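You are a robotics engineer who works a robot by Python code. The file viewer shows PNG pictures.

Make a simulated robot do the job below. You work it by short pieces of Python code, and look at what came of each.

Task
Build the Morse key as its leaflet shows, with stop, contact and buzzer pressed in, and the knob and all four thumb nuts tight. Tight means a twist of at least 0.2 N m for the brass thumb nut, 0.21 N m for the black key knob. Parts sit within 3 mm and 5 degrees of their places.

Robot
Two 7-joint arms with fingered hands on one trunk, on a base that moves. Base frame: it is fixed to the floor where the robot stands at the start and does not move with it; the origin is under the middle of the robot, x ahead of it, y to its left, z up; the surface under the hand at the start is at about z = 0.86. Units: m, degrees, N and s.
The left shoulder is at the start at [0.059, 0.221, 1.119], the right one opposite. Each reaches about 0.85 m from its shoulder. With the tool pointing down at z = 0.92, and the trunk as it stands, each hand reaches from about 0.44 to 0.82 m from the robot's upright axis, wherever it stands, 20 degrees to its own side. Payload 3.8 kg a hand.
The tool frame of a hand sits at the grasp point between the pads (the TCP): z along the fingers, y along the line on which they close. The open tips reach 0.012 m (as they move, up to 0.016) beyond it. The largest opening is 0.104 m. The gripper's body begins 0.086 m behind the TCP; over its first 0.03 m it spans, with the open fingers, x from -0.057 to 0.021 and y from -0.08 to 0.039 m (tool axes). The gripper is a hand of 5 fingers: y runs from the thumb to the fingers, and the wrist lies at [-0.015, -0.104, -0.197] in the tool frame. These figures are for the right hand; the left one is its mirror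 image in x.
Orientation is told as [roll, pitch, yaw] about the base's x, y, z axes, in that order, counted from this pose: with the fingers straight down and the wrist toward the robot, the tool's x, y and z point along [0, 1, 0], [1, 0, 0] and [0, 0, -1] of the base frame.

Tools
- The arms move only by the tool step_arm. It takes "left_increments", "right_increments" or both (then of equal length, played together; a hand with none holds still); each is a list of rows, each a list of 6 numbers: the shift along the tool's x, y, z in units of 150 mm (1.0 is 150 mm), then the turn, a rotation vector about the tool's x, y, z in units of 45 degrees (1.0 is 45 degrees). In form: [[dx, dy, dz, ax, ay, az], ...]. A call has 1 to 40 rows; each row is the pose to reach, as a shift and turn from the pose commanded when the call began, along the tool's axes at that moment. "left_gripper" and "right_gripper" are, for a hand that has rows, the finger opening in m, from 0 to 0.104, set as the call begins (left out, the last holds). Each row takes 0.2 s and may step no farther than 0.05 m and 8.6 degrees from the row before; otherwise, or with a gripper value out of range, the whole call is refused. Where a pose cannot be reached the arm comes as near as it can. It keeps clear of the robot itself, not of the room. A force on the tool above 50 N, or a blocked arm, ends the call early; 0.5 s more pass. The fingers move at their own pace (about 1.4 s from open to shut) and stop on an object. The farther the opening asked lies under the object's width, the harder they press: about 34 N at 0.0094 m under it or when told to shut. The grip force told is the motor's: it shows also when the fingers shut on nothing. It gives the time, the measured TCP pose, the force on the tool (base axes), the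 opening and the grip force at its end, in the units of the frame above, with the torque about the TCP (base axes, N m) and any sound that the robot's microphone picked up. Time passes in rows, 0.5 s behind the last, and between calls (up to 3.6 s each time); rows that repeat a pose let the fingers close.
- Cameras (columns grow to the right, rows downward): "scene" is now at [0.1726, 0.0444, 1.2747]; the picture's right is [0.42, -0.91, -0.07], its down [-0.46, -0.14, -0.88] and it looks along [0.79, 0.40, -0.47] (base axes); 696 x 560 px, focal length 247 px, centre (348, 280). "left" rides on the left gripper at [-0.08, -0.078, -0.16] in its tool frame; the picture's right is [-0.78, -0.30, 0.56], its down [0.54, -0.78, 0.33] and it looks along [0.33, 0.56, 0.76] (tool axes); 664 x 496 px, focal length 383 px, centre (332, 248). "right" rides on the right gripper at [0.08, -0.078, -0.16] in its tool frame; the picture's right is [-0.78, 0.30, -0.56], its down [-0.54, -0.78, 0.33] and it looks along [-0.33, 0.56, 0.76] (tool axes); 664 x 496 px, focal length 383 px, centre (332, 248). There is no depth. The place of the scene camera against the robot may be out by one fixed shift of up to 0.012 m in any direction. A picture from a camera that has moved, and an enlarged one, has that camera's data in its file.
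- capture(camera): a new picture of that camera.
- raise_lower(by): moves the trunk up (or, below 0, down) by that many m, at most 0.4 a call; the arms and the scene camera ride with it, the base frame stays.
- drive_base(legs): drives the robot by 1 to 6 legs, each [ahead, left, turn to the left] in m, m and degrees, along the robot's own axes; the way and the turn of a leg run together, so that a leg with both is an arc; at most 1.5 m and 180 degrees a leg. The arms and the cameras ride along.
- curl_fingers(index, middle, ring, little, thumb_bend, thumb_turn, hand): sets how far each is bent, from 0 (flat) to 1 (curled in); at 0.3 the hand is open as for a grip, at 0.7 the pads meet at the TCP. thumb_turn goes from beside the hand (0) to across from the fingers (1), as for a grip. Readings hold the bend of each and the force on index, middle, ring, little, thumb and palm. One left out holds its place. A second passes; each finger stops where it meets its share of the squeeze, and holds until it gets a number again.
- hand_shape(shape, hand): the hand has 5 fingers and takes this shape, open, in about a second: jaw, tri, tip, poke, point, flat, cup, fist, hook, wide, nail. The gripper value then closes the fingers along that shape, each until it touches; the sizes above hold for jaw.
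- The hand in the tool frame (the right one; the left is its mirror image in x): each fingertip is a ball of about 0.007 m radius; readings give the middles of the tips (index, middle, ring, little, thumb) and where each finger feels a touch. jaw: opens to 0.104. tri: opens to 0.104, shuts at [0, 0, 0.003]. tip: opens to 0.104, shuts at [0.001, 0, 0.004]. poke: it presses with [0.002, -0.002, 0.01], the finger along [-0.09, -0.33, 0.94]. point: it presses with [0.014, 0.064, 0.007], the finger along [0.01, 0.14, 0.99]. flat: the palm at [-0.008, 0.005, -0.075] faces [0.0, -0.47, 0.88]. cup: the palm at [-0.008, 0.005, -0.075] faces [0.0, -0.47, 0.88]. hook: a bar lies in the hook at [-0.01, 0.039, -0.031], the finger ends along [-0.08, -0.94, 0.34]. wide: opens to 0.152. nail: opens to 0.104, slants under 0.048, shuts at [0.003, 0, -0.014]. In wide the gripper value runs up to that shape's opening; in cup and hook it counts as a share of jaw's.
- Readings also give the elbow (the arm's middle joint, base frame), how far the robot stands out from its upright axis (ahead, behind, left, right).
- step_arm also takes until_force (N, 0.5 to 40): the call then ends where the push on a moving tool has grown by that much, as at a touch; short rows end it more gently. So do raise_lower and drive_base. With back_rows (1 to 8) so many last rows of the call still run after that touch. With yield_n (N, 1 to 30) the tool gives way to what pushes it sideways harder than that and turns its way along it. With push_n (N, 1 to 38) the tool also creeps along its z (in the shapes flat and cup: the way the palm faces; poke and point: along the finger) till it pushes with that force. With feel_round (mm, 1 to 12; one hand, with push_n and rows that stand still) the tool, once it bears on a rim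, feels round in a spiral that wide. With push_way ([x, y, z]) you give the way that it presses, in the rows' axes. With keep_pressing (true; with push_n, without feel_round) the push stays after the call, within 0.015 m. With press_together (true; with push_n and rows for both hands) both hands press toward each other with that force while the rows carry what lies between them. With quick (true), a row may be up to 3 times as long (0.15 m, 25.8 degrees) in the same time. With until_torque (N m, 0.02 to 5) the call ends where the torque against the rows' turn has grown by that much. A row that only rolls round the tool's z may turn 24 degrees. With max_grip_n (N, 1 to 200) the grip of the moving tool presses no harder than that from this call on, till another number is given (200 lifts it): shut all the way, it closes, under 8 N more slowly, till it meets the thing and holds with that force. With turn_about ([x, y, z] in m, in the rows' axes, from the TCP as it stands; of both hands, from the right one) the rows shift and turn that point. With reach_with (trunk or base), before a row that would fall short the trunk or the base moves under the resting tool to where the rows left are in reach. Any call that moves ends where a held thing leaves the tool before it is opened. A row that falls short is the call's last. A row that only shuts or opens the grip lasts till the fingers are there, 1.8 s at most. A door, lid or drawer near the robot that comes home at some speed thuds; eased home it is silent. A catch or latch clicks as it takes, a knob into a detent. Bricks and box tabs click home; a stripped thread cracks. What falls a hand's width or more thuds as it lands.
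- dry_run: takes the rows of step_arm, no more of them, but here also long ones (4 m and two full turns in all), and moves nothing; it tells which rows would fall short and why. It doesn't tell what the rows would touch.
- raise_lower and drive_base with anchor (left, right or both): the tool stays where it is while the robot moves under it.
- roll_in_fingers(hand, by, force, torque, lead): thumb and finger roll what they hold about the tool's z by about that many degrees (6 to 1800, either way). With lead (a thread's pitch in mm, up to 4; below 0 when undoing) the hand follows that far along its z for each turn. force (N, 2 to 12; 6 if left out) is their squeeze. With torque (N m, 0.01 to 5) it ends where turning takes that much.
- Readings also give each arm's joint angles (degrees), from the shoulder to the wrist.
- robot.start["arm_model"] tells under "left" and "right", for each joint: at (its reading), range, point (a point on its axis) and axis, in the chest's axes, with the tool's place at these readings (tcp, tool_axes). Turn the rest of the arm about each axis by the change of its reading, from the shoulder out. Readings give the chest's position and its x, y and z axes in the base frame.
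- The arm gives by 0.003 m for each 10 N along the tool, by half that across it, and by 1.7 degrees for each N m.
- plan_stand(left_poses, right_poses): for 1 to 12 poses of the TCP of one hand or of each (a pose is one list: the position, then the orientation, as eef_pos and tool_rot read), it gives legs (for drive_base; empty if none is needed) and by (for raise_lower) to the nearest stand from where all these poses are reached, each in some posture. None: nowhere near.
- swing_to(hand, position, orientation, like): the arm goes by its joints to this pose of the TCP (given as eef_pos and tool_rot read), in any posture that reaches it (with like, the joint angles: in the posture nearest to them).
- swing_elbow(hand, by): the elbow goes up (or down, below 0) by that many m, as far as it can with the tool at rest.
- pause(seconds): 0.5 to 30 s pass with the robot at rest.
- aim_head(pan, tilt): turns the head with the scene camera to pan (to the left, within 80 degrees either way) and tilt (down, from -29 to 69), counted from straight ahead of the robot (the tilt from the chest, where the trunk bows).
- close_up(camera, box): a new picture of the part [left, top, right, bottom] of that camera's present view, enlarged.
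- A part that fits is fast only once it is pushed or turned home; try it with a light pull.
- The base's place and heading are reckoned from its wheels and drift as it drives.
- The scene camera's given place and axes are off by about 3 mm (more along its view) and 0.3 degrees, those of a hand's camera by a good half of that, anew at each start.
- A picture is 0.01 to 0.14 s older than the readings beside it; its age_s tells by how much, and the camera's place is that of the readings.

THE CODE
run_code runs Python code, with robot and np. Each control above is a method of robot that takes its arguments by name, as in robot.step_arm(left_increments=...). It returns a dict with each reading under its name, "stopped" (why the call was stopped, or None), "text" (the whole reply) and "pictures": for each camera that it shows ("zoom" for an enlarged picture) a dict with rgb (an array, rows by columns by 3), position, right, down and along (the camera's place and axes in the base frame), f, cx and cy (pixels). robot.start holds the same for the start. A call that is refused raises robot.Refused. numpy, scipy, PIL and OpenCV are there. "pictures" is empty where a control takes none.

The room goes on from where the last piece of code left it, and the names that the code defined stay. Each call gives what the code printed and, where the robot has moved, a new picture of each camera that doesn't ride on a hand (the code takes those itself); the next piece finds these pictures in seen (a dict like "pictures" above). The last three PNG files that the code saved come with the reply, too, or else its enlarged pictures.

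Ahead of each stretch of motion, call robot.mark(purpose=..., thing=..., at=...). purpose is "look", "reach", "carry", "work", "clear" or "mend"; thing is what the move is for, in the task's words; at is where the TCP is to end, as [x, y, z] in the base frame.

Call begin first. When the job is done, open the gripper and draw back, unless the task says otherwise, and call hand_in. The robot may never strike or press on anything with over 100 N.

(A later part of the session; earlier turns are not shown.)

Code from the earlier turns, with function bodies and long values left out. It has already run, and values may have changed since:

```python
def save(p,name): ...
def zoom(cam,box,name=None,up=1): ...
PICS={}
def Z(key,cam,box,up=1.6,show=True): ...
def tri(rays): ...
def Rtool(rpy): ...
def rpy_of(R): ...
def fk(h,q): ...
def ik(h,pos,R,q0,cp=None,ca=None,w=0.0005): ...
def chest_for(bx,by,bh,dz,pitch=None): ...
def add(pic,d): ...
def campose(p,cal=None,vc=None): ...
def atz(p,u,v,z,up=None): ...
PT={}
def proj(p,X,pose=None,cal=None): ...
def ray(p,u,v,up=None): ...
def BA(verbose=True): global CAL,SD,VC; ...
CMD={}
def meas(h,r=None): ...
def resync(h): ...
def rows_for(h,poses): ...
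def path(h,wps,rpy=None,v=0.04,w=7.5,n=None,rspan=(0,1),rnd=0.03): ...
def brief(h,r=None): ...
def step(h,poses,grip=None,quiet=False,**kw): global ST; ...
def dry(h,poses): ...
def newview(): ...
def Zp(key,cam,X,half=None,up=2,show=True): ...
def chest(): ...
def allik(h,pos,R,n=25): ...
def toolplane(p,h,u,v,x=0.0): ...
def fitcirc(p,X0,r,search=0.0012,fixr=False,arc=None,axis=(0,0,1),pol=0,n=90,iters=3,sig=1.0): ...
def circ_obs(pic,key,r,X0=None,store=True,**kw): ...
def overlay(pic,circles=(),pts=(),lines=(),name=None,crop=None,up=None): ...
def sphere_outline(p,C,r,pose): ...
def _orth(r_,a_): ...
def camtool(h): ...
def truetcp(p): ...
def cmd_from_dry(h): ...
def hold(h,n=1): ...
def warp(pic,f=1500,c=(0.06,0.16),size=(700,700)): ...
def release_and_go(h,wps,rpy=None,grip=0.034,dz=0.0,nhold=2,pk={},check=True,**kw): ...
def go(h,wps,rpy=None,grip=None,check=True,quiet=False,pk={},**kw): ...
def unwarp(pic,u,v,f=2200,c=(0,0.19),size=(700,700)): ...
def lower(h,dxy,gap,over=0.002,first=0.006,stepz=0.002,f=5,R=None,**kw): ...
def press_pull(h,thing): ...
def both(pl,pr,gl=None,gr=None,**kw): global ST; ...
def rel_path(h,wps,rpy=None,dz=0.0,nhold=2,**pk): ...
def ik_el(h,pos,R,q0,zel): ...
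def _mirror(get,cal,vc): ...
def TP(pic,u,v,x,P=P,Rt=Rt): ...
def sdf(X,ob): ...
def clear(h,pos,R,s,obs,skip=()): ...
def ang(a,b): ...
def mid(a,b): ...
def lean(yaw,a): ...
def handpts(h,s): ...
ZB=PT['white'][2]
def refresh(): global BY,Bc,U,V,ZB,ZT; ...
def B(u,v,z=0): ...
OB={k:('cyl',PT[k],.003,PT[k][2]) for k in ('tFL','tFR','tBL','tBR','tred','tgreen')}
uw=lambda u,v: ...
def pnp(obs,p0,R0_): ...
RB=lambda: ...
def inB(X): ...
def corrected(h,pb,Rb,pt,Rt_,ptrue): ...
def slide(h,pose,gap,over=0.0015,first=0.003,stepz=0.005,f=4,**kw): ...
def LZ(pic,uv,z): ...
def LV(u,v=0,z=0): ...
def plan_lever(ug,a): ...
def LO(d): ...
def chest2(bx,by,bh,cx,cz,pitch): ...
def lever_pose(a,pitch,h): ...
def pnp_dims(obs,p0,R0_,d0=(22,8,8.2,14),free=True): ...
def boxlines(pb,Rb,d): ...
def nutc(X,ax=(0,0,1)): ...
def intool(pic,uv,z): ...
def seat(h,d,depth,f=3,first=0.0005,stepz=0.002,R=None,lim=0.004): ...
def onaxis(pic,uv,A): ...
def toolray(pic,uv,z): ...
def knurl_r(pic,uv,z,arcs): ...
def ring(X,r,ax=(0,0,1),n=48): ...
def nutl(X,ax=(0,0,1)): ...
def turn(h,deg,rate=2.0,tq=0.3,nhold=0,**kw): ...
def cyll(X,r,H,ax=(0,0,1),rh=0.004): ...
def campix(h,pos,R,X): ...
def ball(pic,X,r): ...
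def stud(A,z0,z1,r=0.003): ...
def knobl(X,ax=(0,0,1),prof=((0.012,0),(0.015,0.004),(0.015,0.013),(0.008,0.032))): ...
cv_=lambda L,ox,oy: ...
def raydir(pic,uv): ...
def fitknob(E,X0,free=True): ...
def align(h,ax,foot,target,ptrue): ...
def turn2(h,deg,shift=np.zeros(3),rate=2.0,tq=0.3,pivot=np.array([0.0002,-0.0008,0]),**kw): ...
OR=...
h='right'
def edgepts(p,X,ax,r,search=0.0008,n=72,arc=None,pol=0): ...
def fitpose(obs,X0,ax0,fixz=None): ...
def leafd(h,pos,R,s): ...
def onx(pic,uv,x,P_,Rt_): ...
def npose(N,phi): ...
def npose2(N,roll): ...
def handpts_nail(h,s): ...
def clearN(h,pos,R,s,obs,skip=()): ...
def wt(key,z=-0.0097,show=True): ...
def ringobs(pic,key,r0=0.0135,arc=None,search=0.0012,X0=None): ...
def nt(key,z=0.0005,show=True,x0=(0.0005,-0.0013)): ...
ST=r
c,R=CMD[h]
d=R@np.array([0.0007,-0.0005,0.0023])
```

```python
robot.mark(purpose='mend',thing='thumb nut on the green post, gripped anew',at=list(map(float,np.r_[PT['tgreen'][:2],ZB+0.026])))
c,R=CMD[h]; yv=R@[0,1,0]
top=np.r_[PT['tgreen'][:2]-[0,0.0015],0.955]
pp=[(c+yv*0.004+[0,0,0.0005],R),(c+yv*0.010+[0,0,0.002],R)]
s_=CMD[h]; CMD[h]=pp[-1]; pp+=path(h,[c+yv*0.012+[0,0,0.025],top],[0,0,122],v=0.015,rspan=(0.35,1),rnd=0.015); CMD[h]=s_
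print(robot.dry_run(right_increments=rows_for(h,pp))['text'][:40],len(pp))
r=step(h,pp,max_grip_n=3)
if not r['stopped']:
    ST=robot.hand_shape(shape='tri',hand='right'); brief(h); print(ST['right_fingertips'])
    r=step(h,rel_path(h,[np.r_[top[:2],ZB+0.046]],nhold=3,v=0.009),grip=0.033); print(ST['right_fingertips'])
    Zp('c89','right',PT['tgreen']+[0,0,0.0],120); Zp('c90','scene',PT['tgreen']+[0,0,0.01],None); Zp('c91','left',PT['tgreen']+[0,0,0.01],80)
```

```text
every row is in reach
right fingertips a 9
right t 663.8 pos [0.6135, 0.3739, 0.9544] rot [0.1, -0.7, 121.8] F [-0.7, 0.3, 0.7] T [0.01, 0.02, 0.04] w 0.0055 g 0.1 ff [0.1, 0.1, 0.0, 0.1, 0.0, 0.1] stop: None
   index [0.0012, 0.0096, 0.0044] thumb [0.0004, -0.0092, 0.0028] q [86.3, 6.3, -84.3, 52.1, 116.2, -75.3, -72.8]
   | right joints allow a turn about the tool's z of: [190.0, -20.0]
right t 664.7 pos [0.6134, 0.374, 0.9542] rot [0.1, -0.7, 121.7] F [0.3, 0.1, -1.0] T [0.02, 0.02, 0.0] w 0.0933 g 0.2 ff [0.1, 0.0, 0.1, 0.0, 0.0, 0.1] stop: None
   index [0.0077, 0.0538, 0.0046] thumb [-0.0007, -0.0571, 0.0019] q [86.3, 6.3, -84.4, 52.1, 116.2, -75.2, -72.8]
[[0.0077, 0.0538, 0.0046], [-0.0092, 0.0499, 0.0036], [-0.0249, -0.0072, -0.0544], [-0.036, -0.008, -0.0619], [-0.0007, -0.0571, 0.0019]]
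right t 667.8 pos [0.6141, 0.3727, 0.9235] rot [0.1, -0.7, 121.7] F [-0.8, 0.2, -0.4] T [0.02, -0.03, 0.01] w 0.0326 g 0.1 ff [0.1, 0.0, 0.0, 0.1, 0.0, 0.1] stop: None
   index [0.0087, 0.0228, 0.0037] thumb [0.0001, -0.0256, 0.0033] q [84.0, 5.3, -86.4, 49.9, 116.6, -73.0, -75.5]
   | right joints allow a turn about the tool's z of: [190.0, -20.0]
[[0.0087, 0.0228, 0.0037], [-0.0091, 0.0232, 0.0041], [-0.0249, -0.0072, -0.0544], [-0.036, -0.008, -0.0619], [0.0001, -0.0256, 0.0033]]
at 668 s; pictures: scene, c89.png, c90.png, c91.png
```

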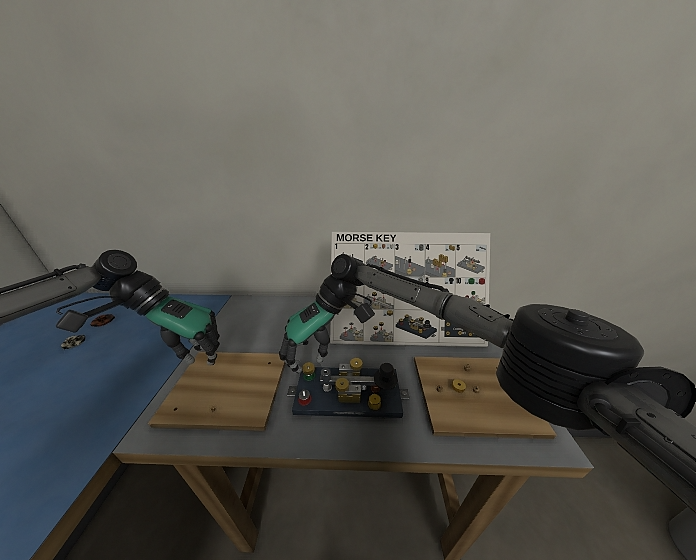

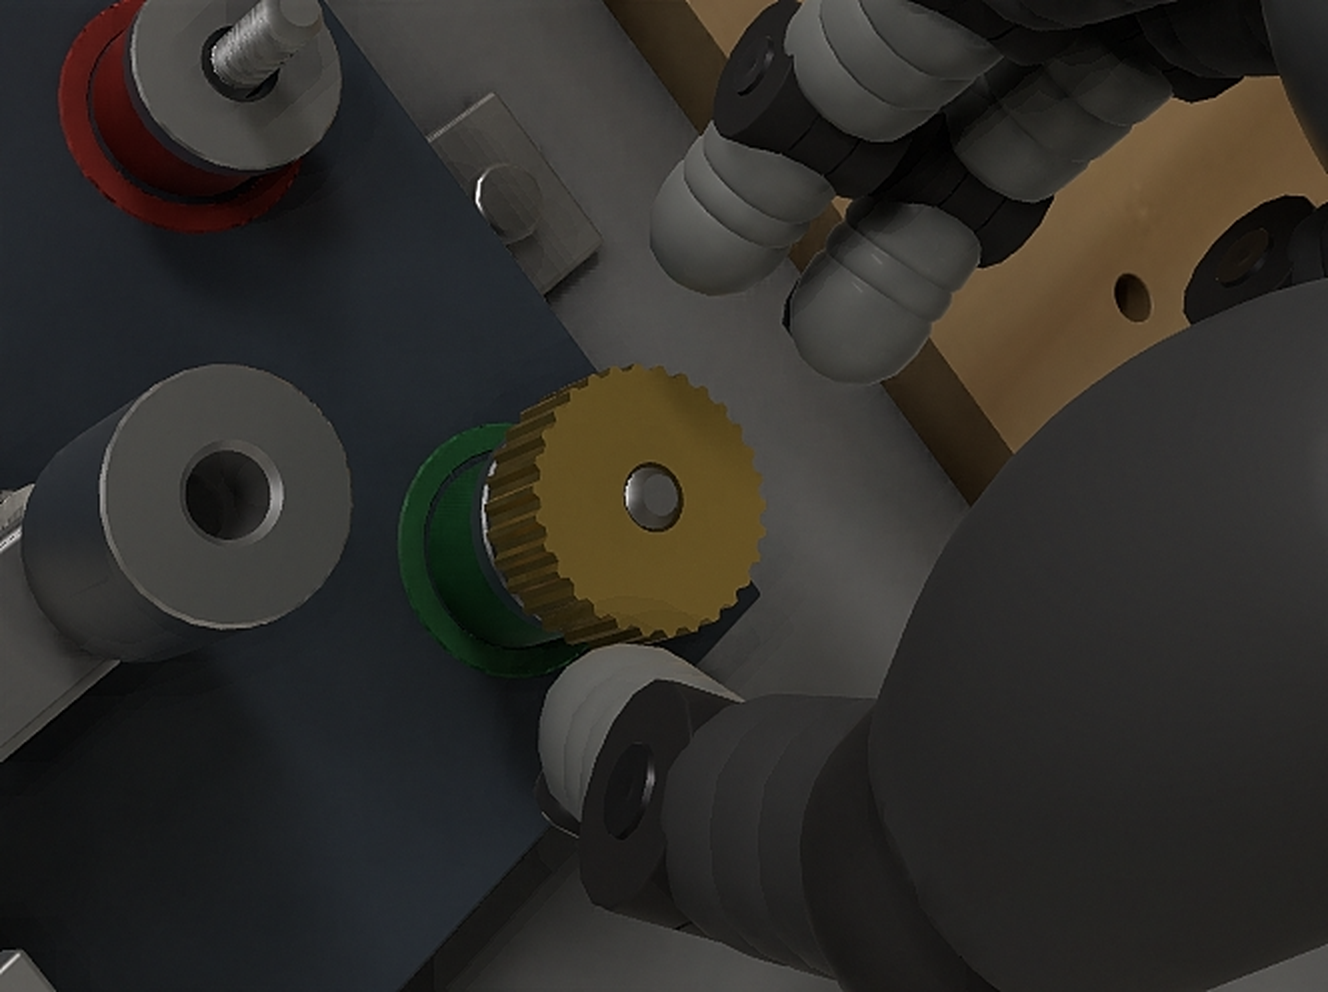

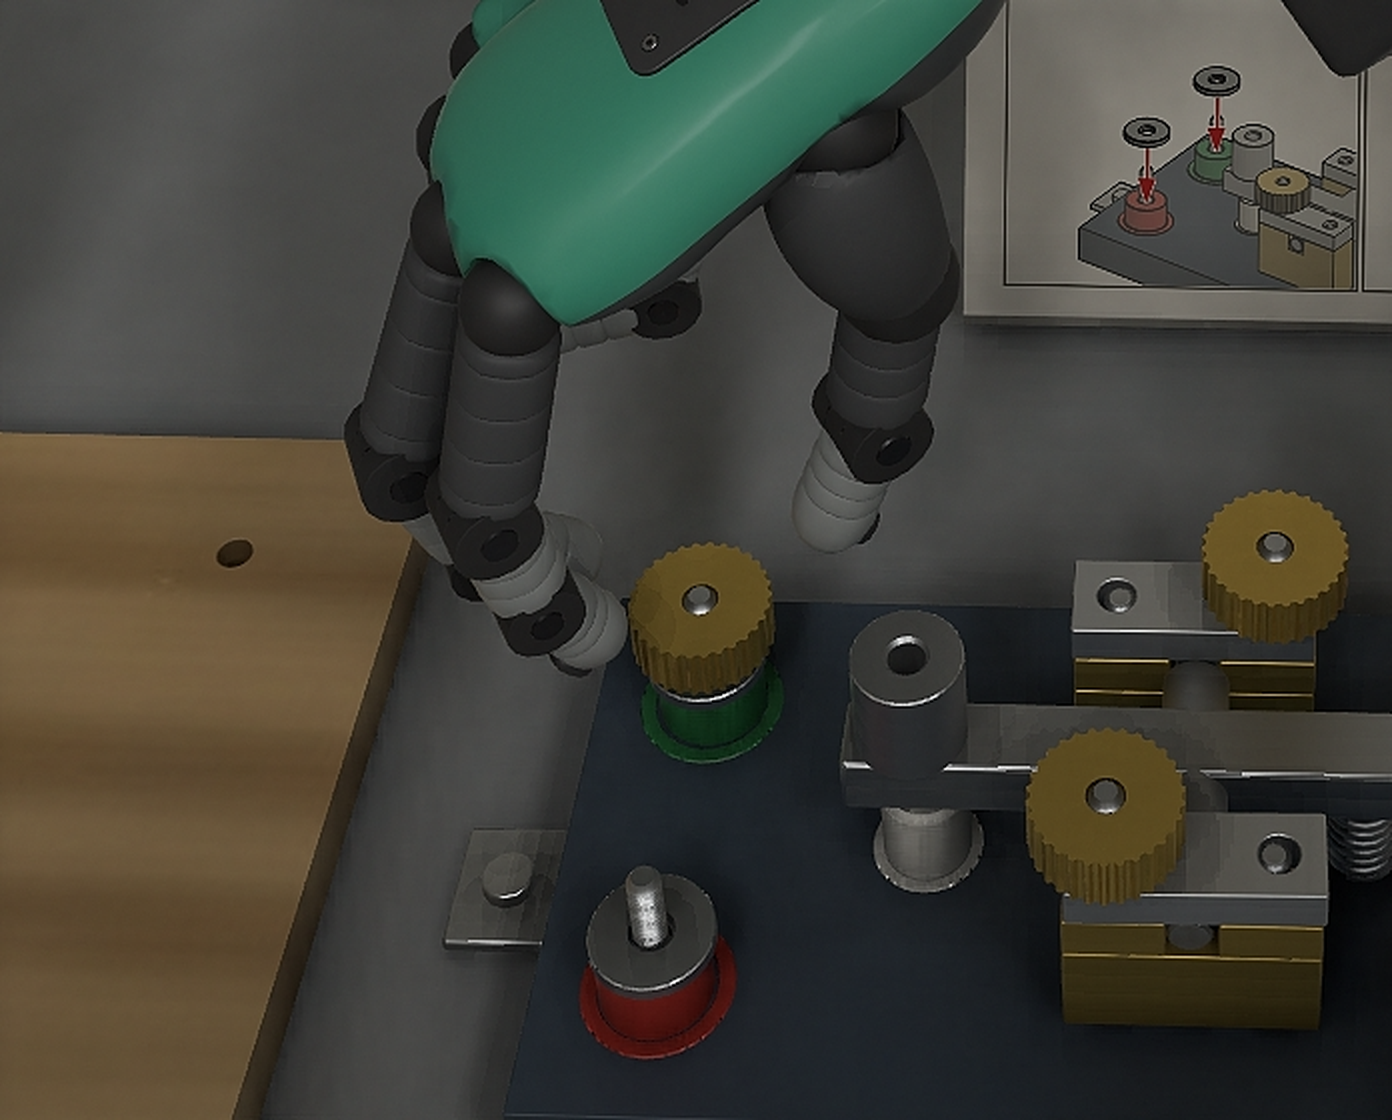

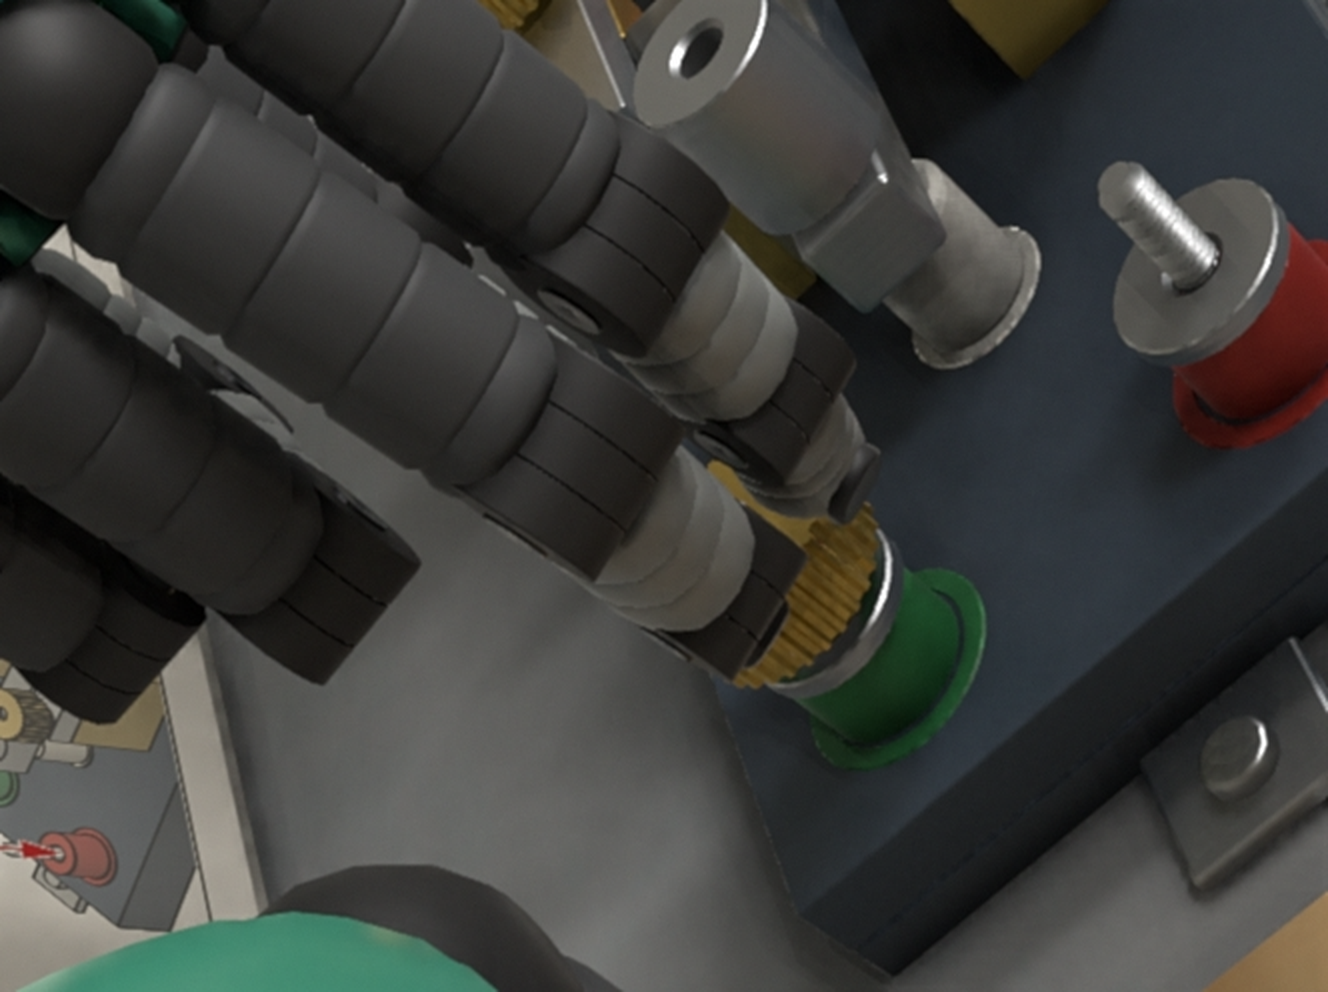

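```python
o1=ringobs('c89','green',arc=[(110,290)],X0=atz(PICS['c89'],513,551,PT['green'][2])); o3=ringobs('c90','green',arc=[(90,290)]); o4=ringobs('c90','red',arc=[(90,300)])
add('c89',{'green':o1,'tgreen':(660,495),'ng2':(654,497)}); add('c90',{'green':o3,'red':o4,'tred':(642,877),'ng2':(700,599)})
BA(False); refresh()
P_,Rt_=truetcp(PICS['c89']); e=Rt_.T@(PT['ng2']-P_); print(inB(PT['ng2']),'in tool',e,'tcp-cmd',P_-CMD[h][0])
Rm=Rtool([0,-0.6,121.8]); CMD[h]=(CMD[h][0],Rm); CMD[h]=(cmd_from_dry(h),Rm)
R122=Rtool([0,0,122]); TG=np.array([0.0005,-0.0008,-0.0032])
dd=PT['ng2']-R122@TG-P_; print(dd)
c=CMD[h][0]
pp=[(c+dd*[f,f,g],R122) for f,g in [(0.5,0.1),(1,0.3),(1,0.55),(1,0.78),(1,0.93),(1,1)]]
r=step(h,pp,until_force=3)
Zp('c92','right',PT['tgreen'],100); Zp('c93','scene',PT['tgreen'],None)
```

```text
c89 green [-0.19 -0.25  0.  ] 13.5 0.69
c90 green [0.15 0.06 0.  ] 13.5 0.6
c90 red [-0.01  0.09  0.  ] 13.5 0.79
[-91.85  29.03  28.56] in tool [ 0.0002 -0.0004  0.0157] tcp-cmd [ 0.      0.0018 -0.0017]
[-0.0001  0.0006 -0.019 ]
right t 669.4 pos [0.6141, 0.3743, 0.9044] rot [0.0, 0.2, 122.2] F [0.7, 0.0, 0.0] T [0.0, 0.01, 0.0] w 0.0326 g 0.0 ff [0.1, 0.0, 0.0, 0.1, 0.1, 0.0] stop: None
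   index [0.0087, 0.0228, 0.0037] thumb [0.0001, -0.0256, 0.0033] q [82.4, 4.0, -86.8, 47.7, 115.3, -72.6, -77.3]
   | right joints allow a turn about the tool's z of: [190.0, -10.0]
at 669 s; pictures: scene, c92.png, c93.png
```

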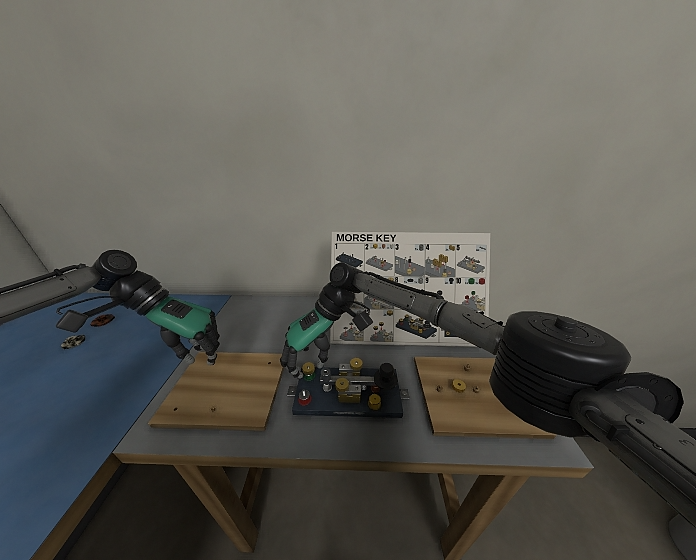

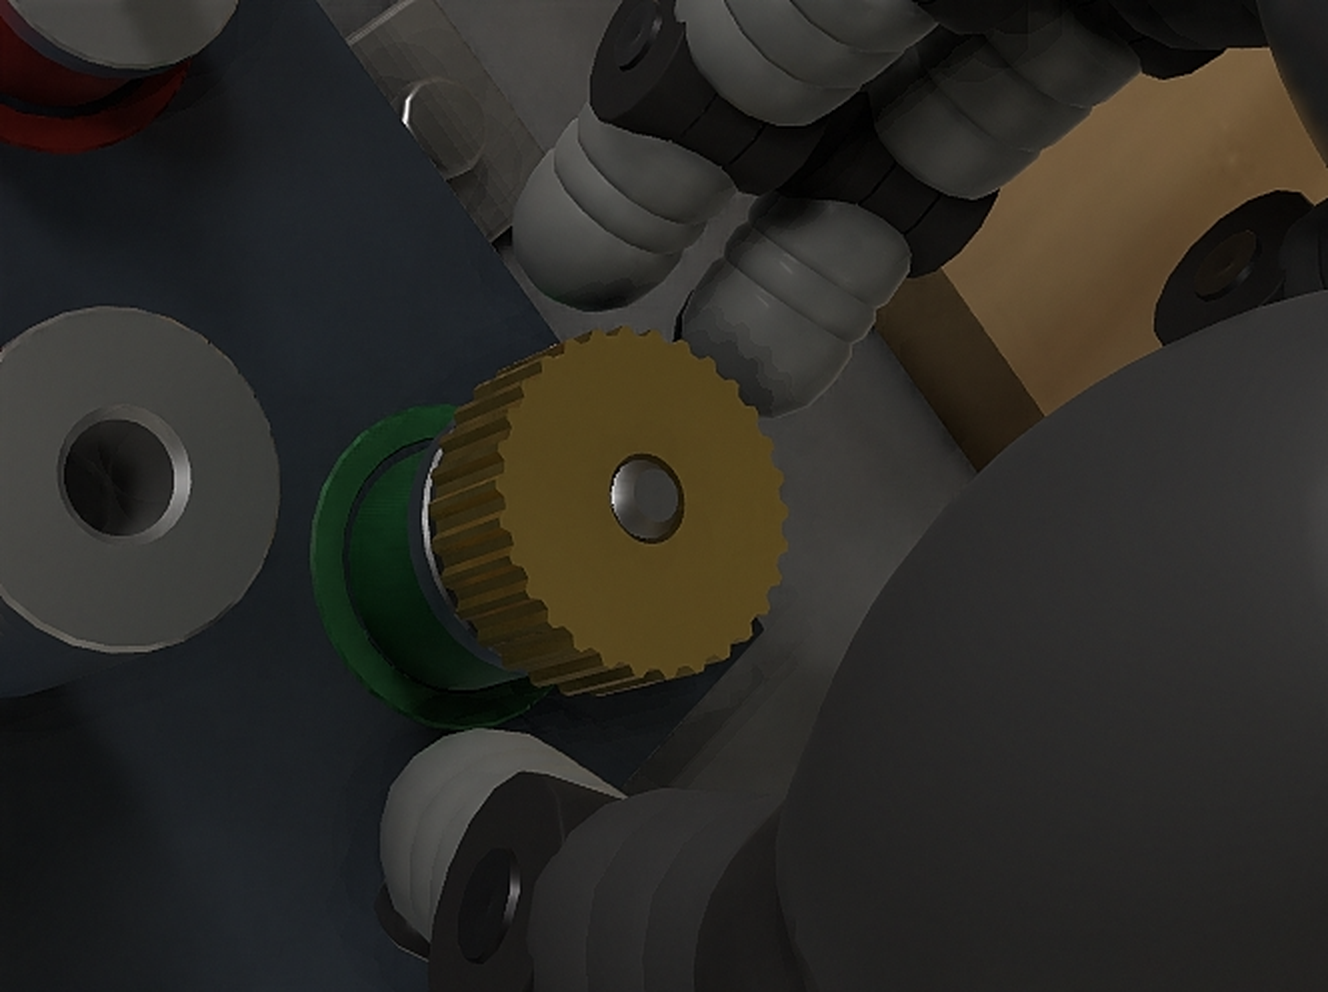

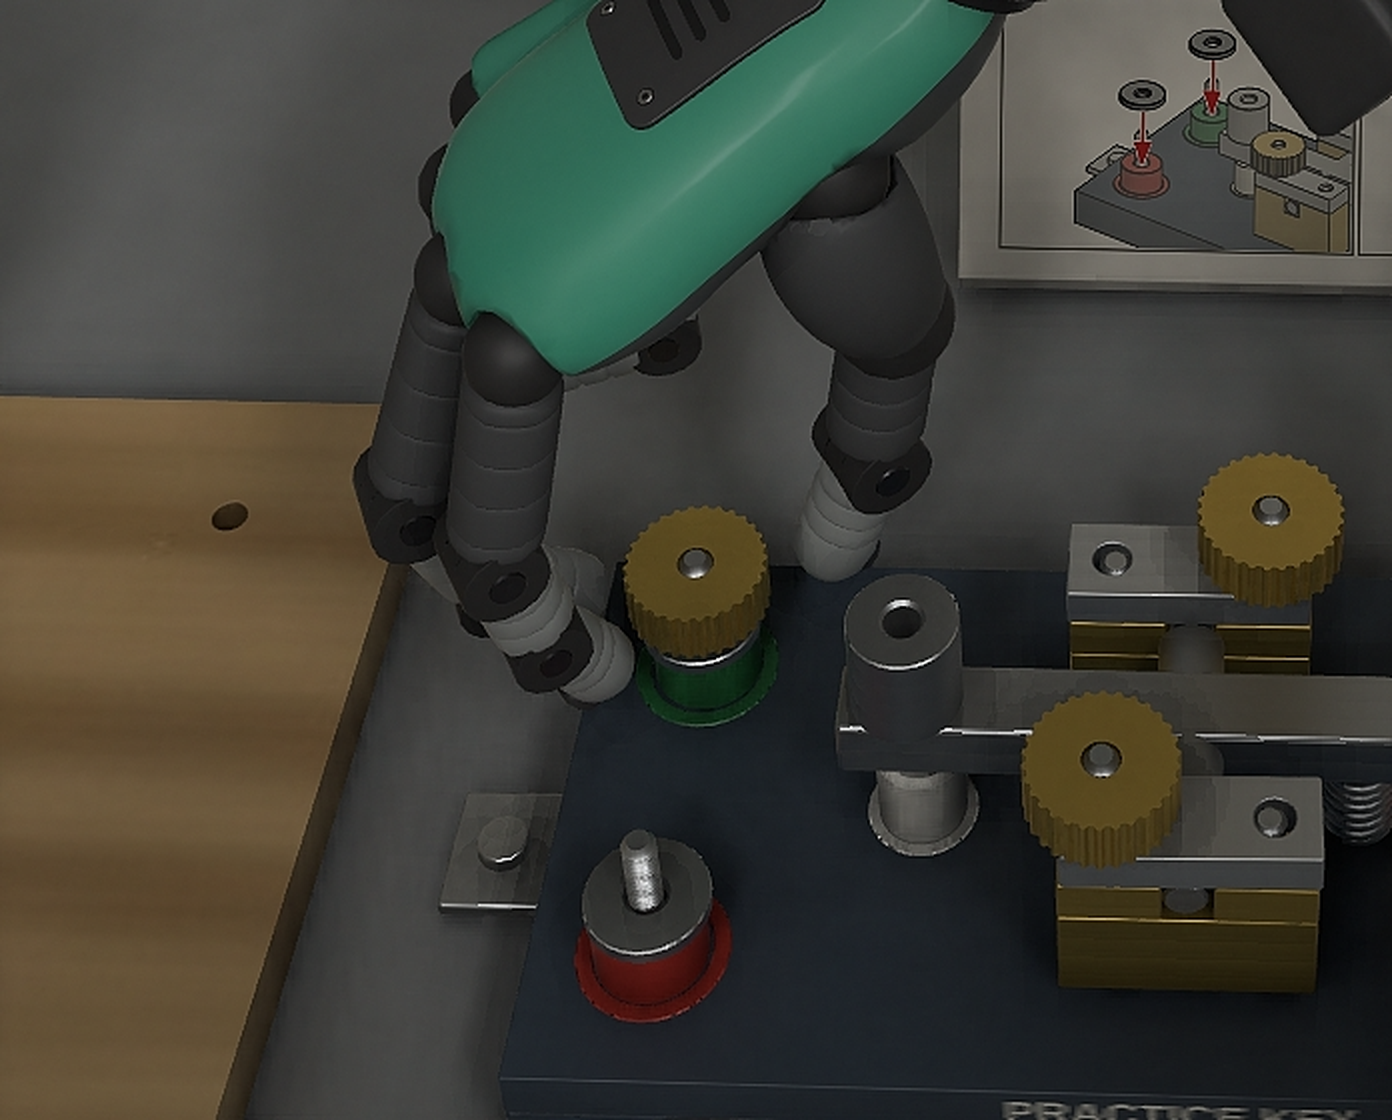

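```python
add('c92',{'tgreen':(656,496),'ng2':(648,498)}); add('c93',{'tred':(637,840),'ng2':(695,562)})
BA(False); refresh()
P_,Rt_=truetcp(PICS['c92']); e=Rt_.T@(PT['ng2']-P_); print('in tool',e)
if abs(e[0]-0.0005)<0.001 and abs(e[1]+0.0008)<0.0013 and -0.0045<e[2]<-0.0018:
    robot.mark(purpose='work',thing='thumb nut on the green post, tightened',at=list(map(float,CMD[h][0])))
    r=step(h,hold(h),grip=0.004,max_grip_n=30); print(ST['right_fingertips'])
    Zp('c94','right',PT['tgreen'],70)
```

```text
in tool [ 0.0006  0.0001 -0.0031]
right t 670.9 pos [0.6142, 0.3745, 0.9043] rot [-0.1, 0.2, 122.2] F [-0.1, 1.0, -0.8] T [0.03, -0.02, 0.0] w 0.0163 g 27.9 ff [14.1, 14.4, 0.1, 0.0, 25.8, 0.0] stop: None
   index [0.0084, 0.0156, 0.003] thumb [0.0015, -0.0156, 0.0028] q [82.4, 4.0, -86.7, 47.7, 115.3, -72.5, -77.3]
   | left_mean force: [0.22, 0.16, 0.03]
   | right_mean force: [0.16, 0.59, 0.07]
   | right_touch: [[0.0067, 0.0123, 0.0046], [-0.0059, 0.0128, 0.0039], -, -, [0.0, -0.0113, 0.0034]]
   | right joints allow a turn about the tool's z of: [190.0, -10.0]
[[0.0084, 0.0156, 0.003], [-0.0091, 0.0157, 0.0038], [-0.0243, -0.0076, -0.0612], [-0.0351, -0.0079, -0.0666], [0.0015, -0.0156, 0.0028]]
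at 671 s; pictures: scene, c94.png
```

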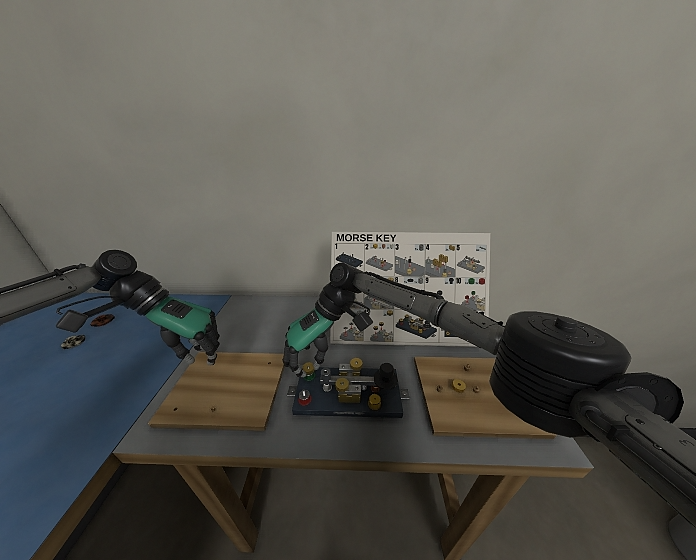

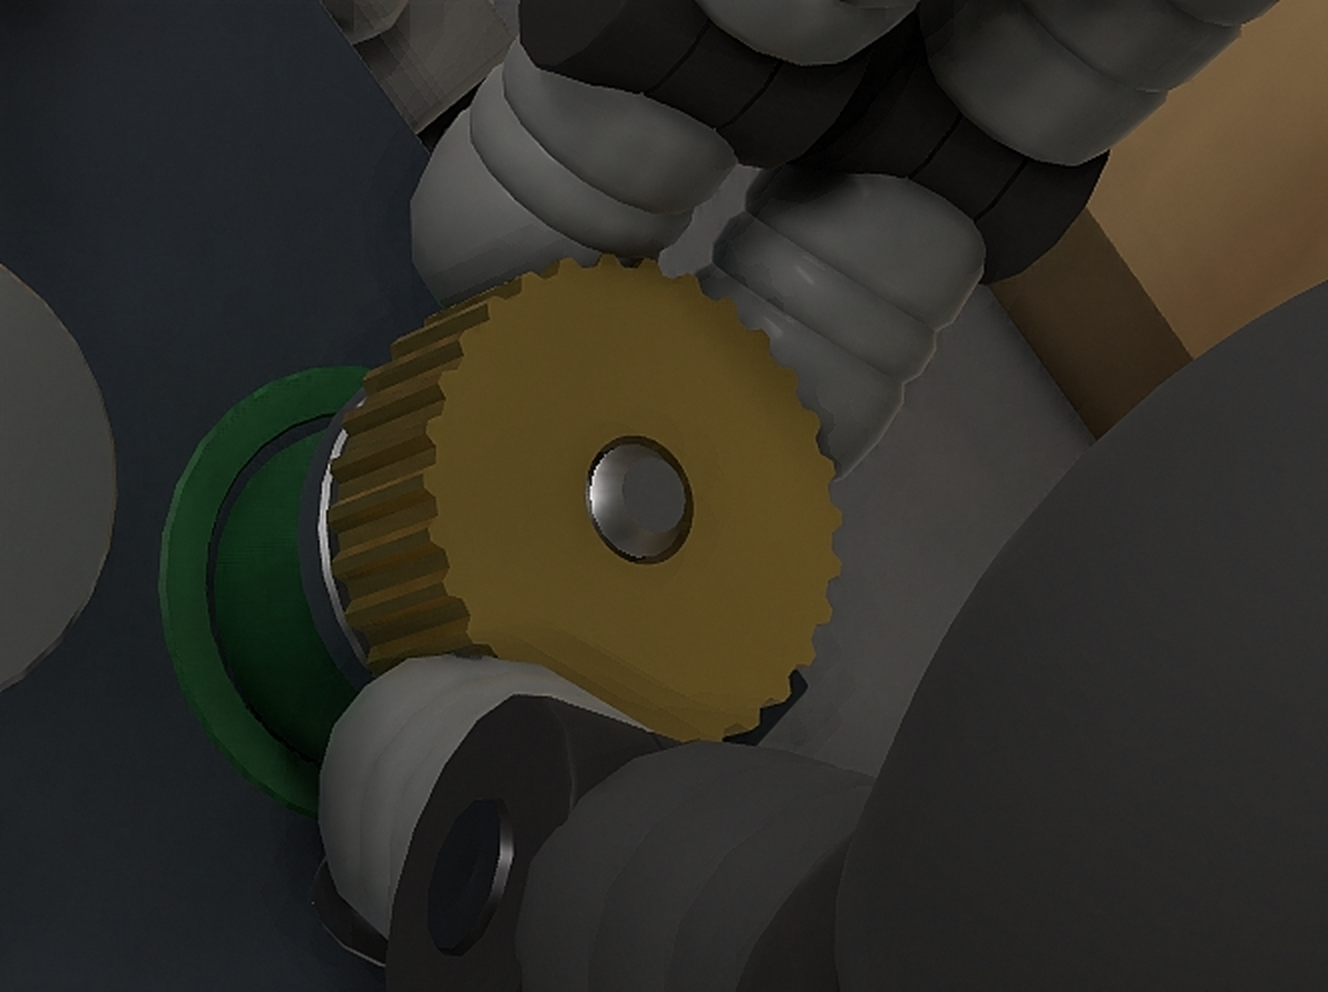

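```python
r=turn2(h,24,rate=2.0,tq=0.26,pivot=np.array([0.0003,0.0,0]))
print(rpy_of(CMD[h][1]),ST['right_fingertips'])
Zp('c95','right',PT['tgreen'],70)
```

```text
right t 674.6 pos [0.6133, 0.3734, 0.9046] rot [0.1, 0.2, 101.1] F [-0.3, -1.8, 0.3] T [0.03, 0.04, 0.27] w 0.0143 g 29.9 ff [18.2, 14.5, 0.0, 0.1, 30.1, 0.0] stop: stopped in row 12 (right hand): the torque grew by the amount asked; the commanded pose is now the measured one
   index [0.0104, 0.0138, 0.0036] thumb [-0.002, -0.0159, 0.0023] q [84.4, 13.8, -91.5, 66.2, 109.9, -55.4, -49.7]
   | right_touch: [[0.0068, 0.0104, 0.0041], [-0.0077, 0.0114, 0.0031], -, -, [-0.0006, -0.0114, 0.0022]]
   | right joints allow a turn about the tool's z of: [170.0, -40.0]
   | stopped in row 12 (right hand): the torque grew by the amount asked; the commanded pose is now the measured one
[  0.    0.  101.1] [[0.0104, 0.0138, 0.0036], [-0.0085, 0.0169, 0.0023], [-0.0257, -0.0049, -0.0656], [-0.0366, -0.0056, -0.0705], [-0.002, -0.0159, 0.0023]]
at 675 s; pictures: scene, c95.png
```

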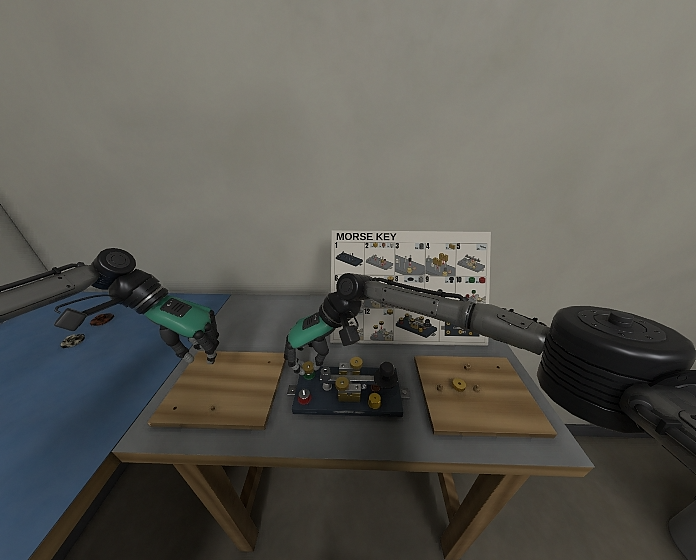

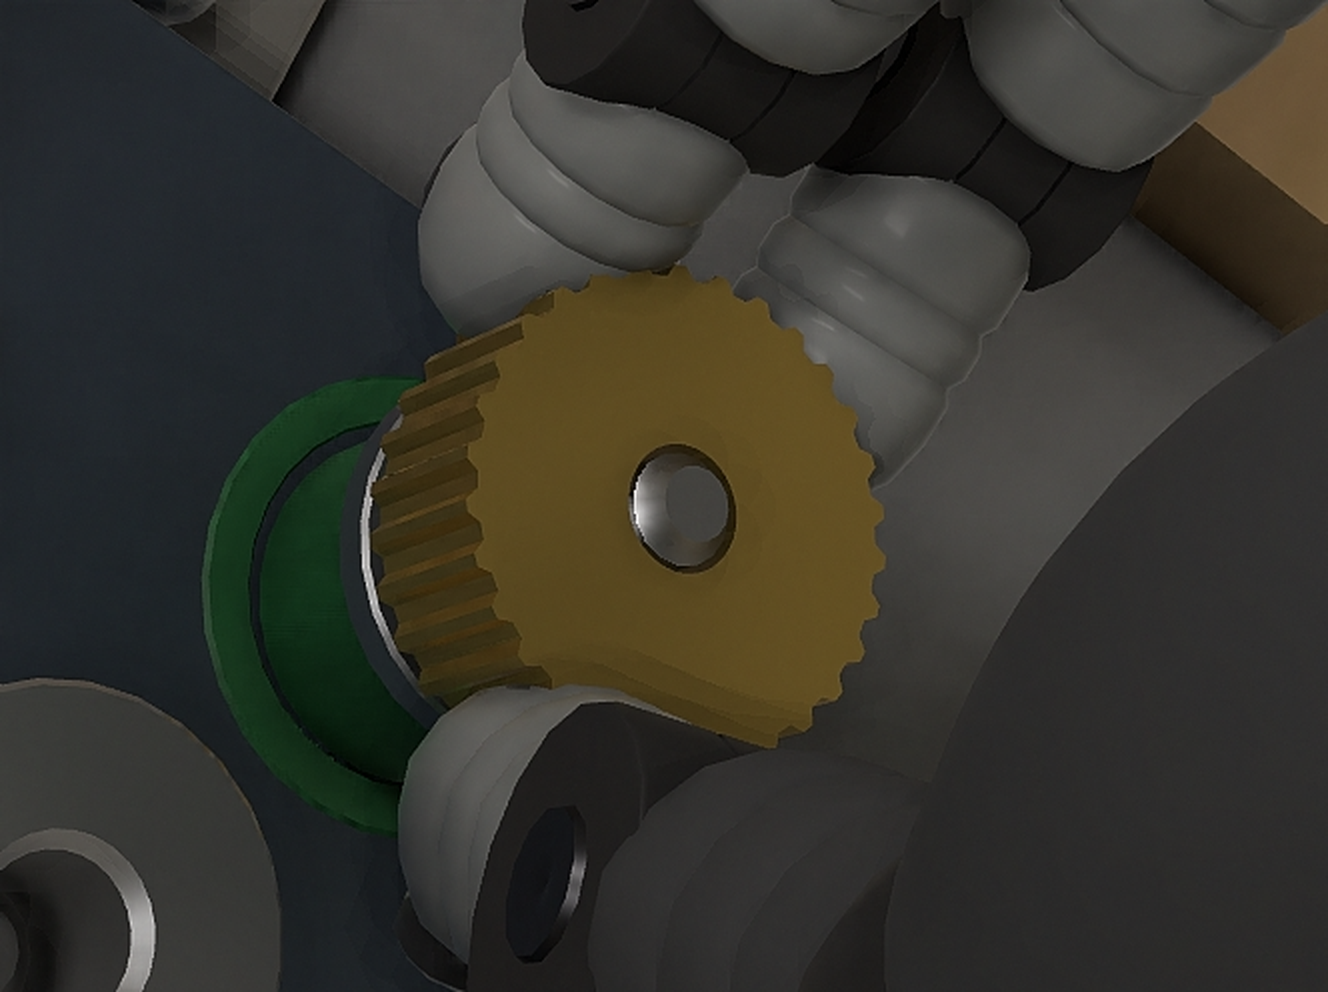

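```python
r=turn2(h,4,rate=2.0,tq=0.08,pivot=np.array([0.0003,0.0,0]))
print(rpy_of(CMD[h][1]),ST['right_fingertips'])
print([clear(h,CMD[h][0],CMD[h][1],s,OB,('gcol','tgreen','gwash','board')) for s in (0.017,0.022,0.025)])
for y in range(20,110,10): print(y,clear(h,np.r_[PT['nutB'][:2],0.8875],Rtool([0,0,y]),0.025,OR,('nutA','nutB')))
```

```text
right t 675.5 pos [0.618, 0.3734, 0.9049] rot [-0.4, -0.1, 97.2] F [7.9, 0.3, -0.2] T [0.01, 0.01, 0.23] w 0.0142 g 30.1 ff [19.8, 10.5, 0.1, 0.0, 29.1, 0.1] stop: None
   index [0.0054, 0.0181, 0.0033] thumb [0.0023, -0.0153, 0.0031] q [84.9, 15.1, -92.3, 68.5, 107.8, -52.5, -44.7]
   | right_touch: [[0.0036, 0.0146, 0.0033], [-0.0067, 0.0079, 0.0025], -, -, [0.0032, -0.0101, 0.0029]]
   | right joints allow a turn about the tool's z of: [160.0, -40.0]
[ 0.   0.  97.1] [[0.0054, 0.0181, 0.0033], [-0.011, 0.0111, 0.003], [-0.0257, -0.0049, -0.0656], [-0.0366, -0.0056, -0.0705], [0.0023, -0.0153, 0.0031]]
[(np.float64(9.4), 'weight'), (np.float64(8.1), 'weight'), (np.float64(7.8), 'weight')]
20 (np.float64(22.7), 'wash2')
30 (np.float64(18.5), 'wash2')
40 (np.float64(14.2), 'wash2')
50 (np.float64(9.7), 'wash2')
60 (np.float64(5.0), 'wash2')
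70 (np.float64(0.7), 'wash2')
80 (np.float64(-2.7), 'wash2')
90 (np.float64(-4.0), 'wash2')
100 (np.float64(-2.7), 'wash2')
at 676 s; pictures: scene
```

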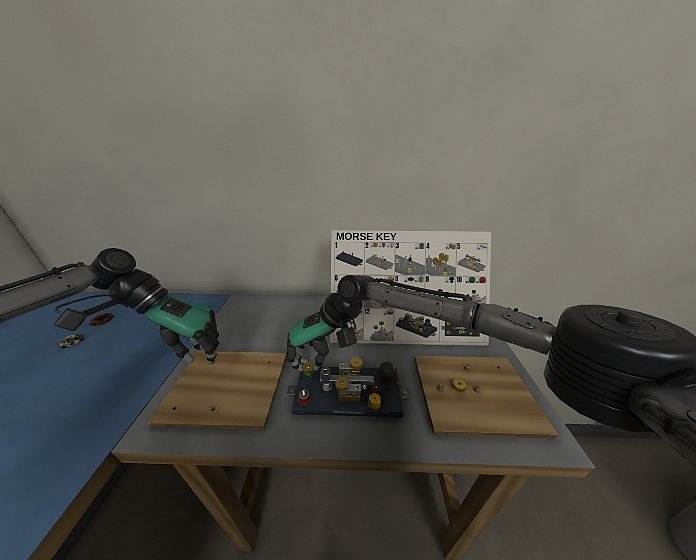

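```python
OB['gnut']=('cyl',PT['green'].copy(),0.013,ZB+0.0286); OR.pop('nutA')
c,R=CMD[h]; R45=Rtool([0,0,48])
top=np.r_[PT['nutB'][:2]-[0.001,0.0005],0.93]; hov=np.r_[top[:2],0.902]
wps=[[c[0],c[1],0.975],[top[0],top[1]+0.06,0.975],top]
pp=rel_path(h,wps,[0,0,48],nhold=3,v=0.04,rspan=(0.15,0.9))
print(len(pp),min(clear(h,p_,R_,0.024,OB,('gnut','gwash','gcol','tgreen','board')) for p_,R_ in pp),clear(h,top,R45,0.06,OR),clear(h,top,R45,0.06,OB))
t=robot.dry_run(right_increments=rows_for(h,pp+[(hov-[0,0,0.015],R45)]))['text']; print(t[:60])
if t.startswith('every row'):
    robot.mark(purpose='reach',thing='last thumb nut',at=list(map(float,np.r_[PT['nutB'][:2],0.888])))
    r=step(h,pp,grip=0.032)
    if not r['stopped']:
        ST=robot.hand_shape(shape='tip',hand='right')
        r=step(h,rel_path(h,[hov],nhold=2,v=0.009),grip=0.034)
    Zp('c96','right',PT['nutB'],120); Zp('c97','scene',PT['nutB']+[0,0.0,0.01],None); Zp('c98','left',PT['green']+[-0.03,0,0.02],None)
```

```text
18 (np.float64(7.9), 'weight') (np.float64(46.4), 'wash2') (np.float64(93.4), 'board')
every row is in reach
right fingertips at the last pose, as 
right t 681.2 pos [0.6313, 0.0478, 0.9314] rot [0.1, 0.4, 47.7] F [0.4, 0.8, 0.2] T [-0.02, 0.03, -0.01] w 0.0339 g 0.1 ff [0.0, 0.0, 0.0, 0.0, 0.0, 0.0] stop: None
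   index [0.0086, 0.023, 0.0041] thumb [0.0001, -0.0243, 0.0029] q [91.5, 74.0, -98.6, 111.2, 85.9, -42.6, -1.5]
   | right joints allow a turn about the tool's z of: [160.0, -170.0]
right t 685.2 pos [0.6296, 0.0462, 0.9044] rot [0.1, 0.3, 47.6] F [-0.4, 0.2, 0.0] T [-0.02, 0.02, 0.0] w 0.033 g 0.1 ff [0.0, 0.1, 0.0, 0.0, 0.0, 0.1] stop: None
   index [0.0001, 0.0239, 0.0044] thumb [-0.0002, -0.0246, 0.0033] q [89.8, 72.7, -101.7, 109.6, 84.0, -38.3, -1.5]
   | right joints allow a turn about the tool's z of: [160.0, -170.0]
at 685 s; pictures: scene, c96.png, c97.png, c98.png
```

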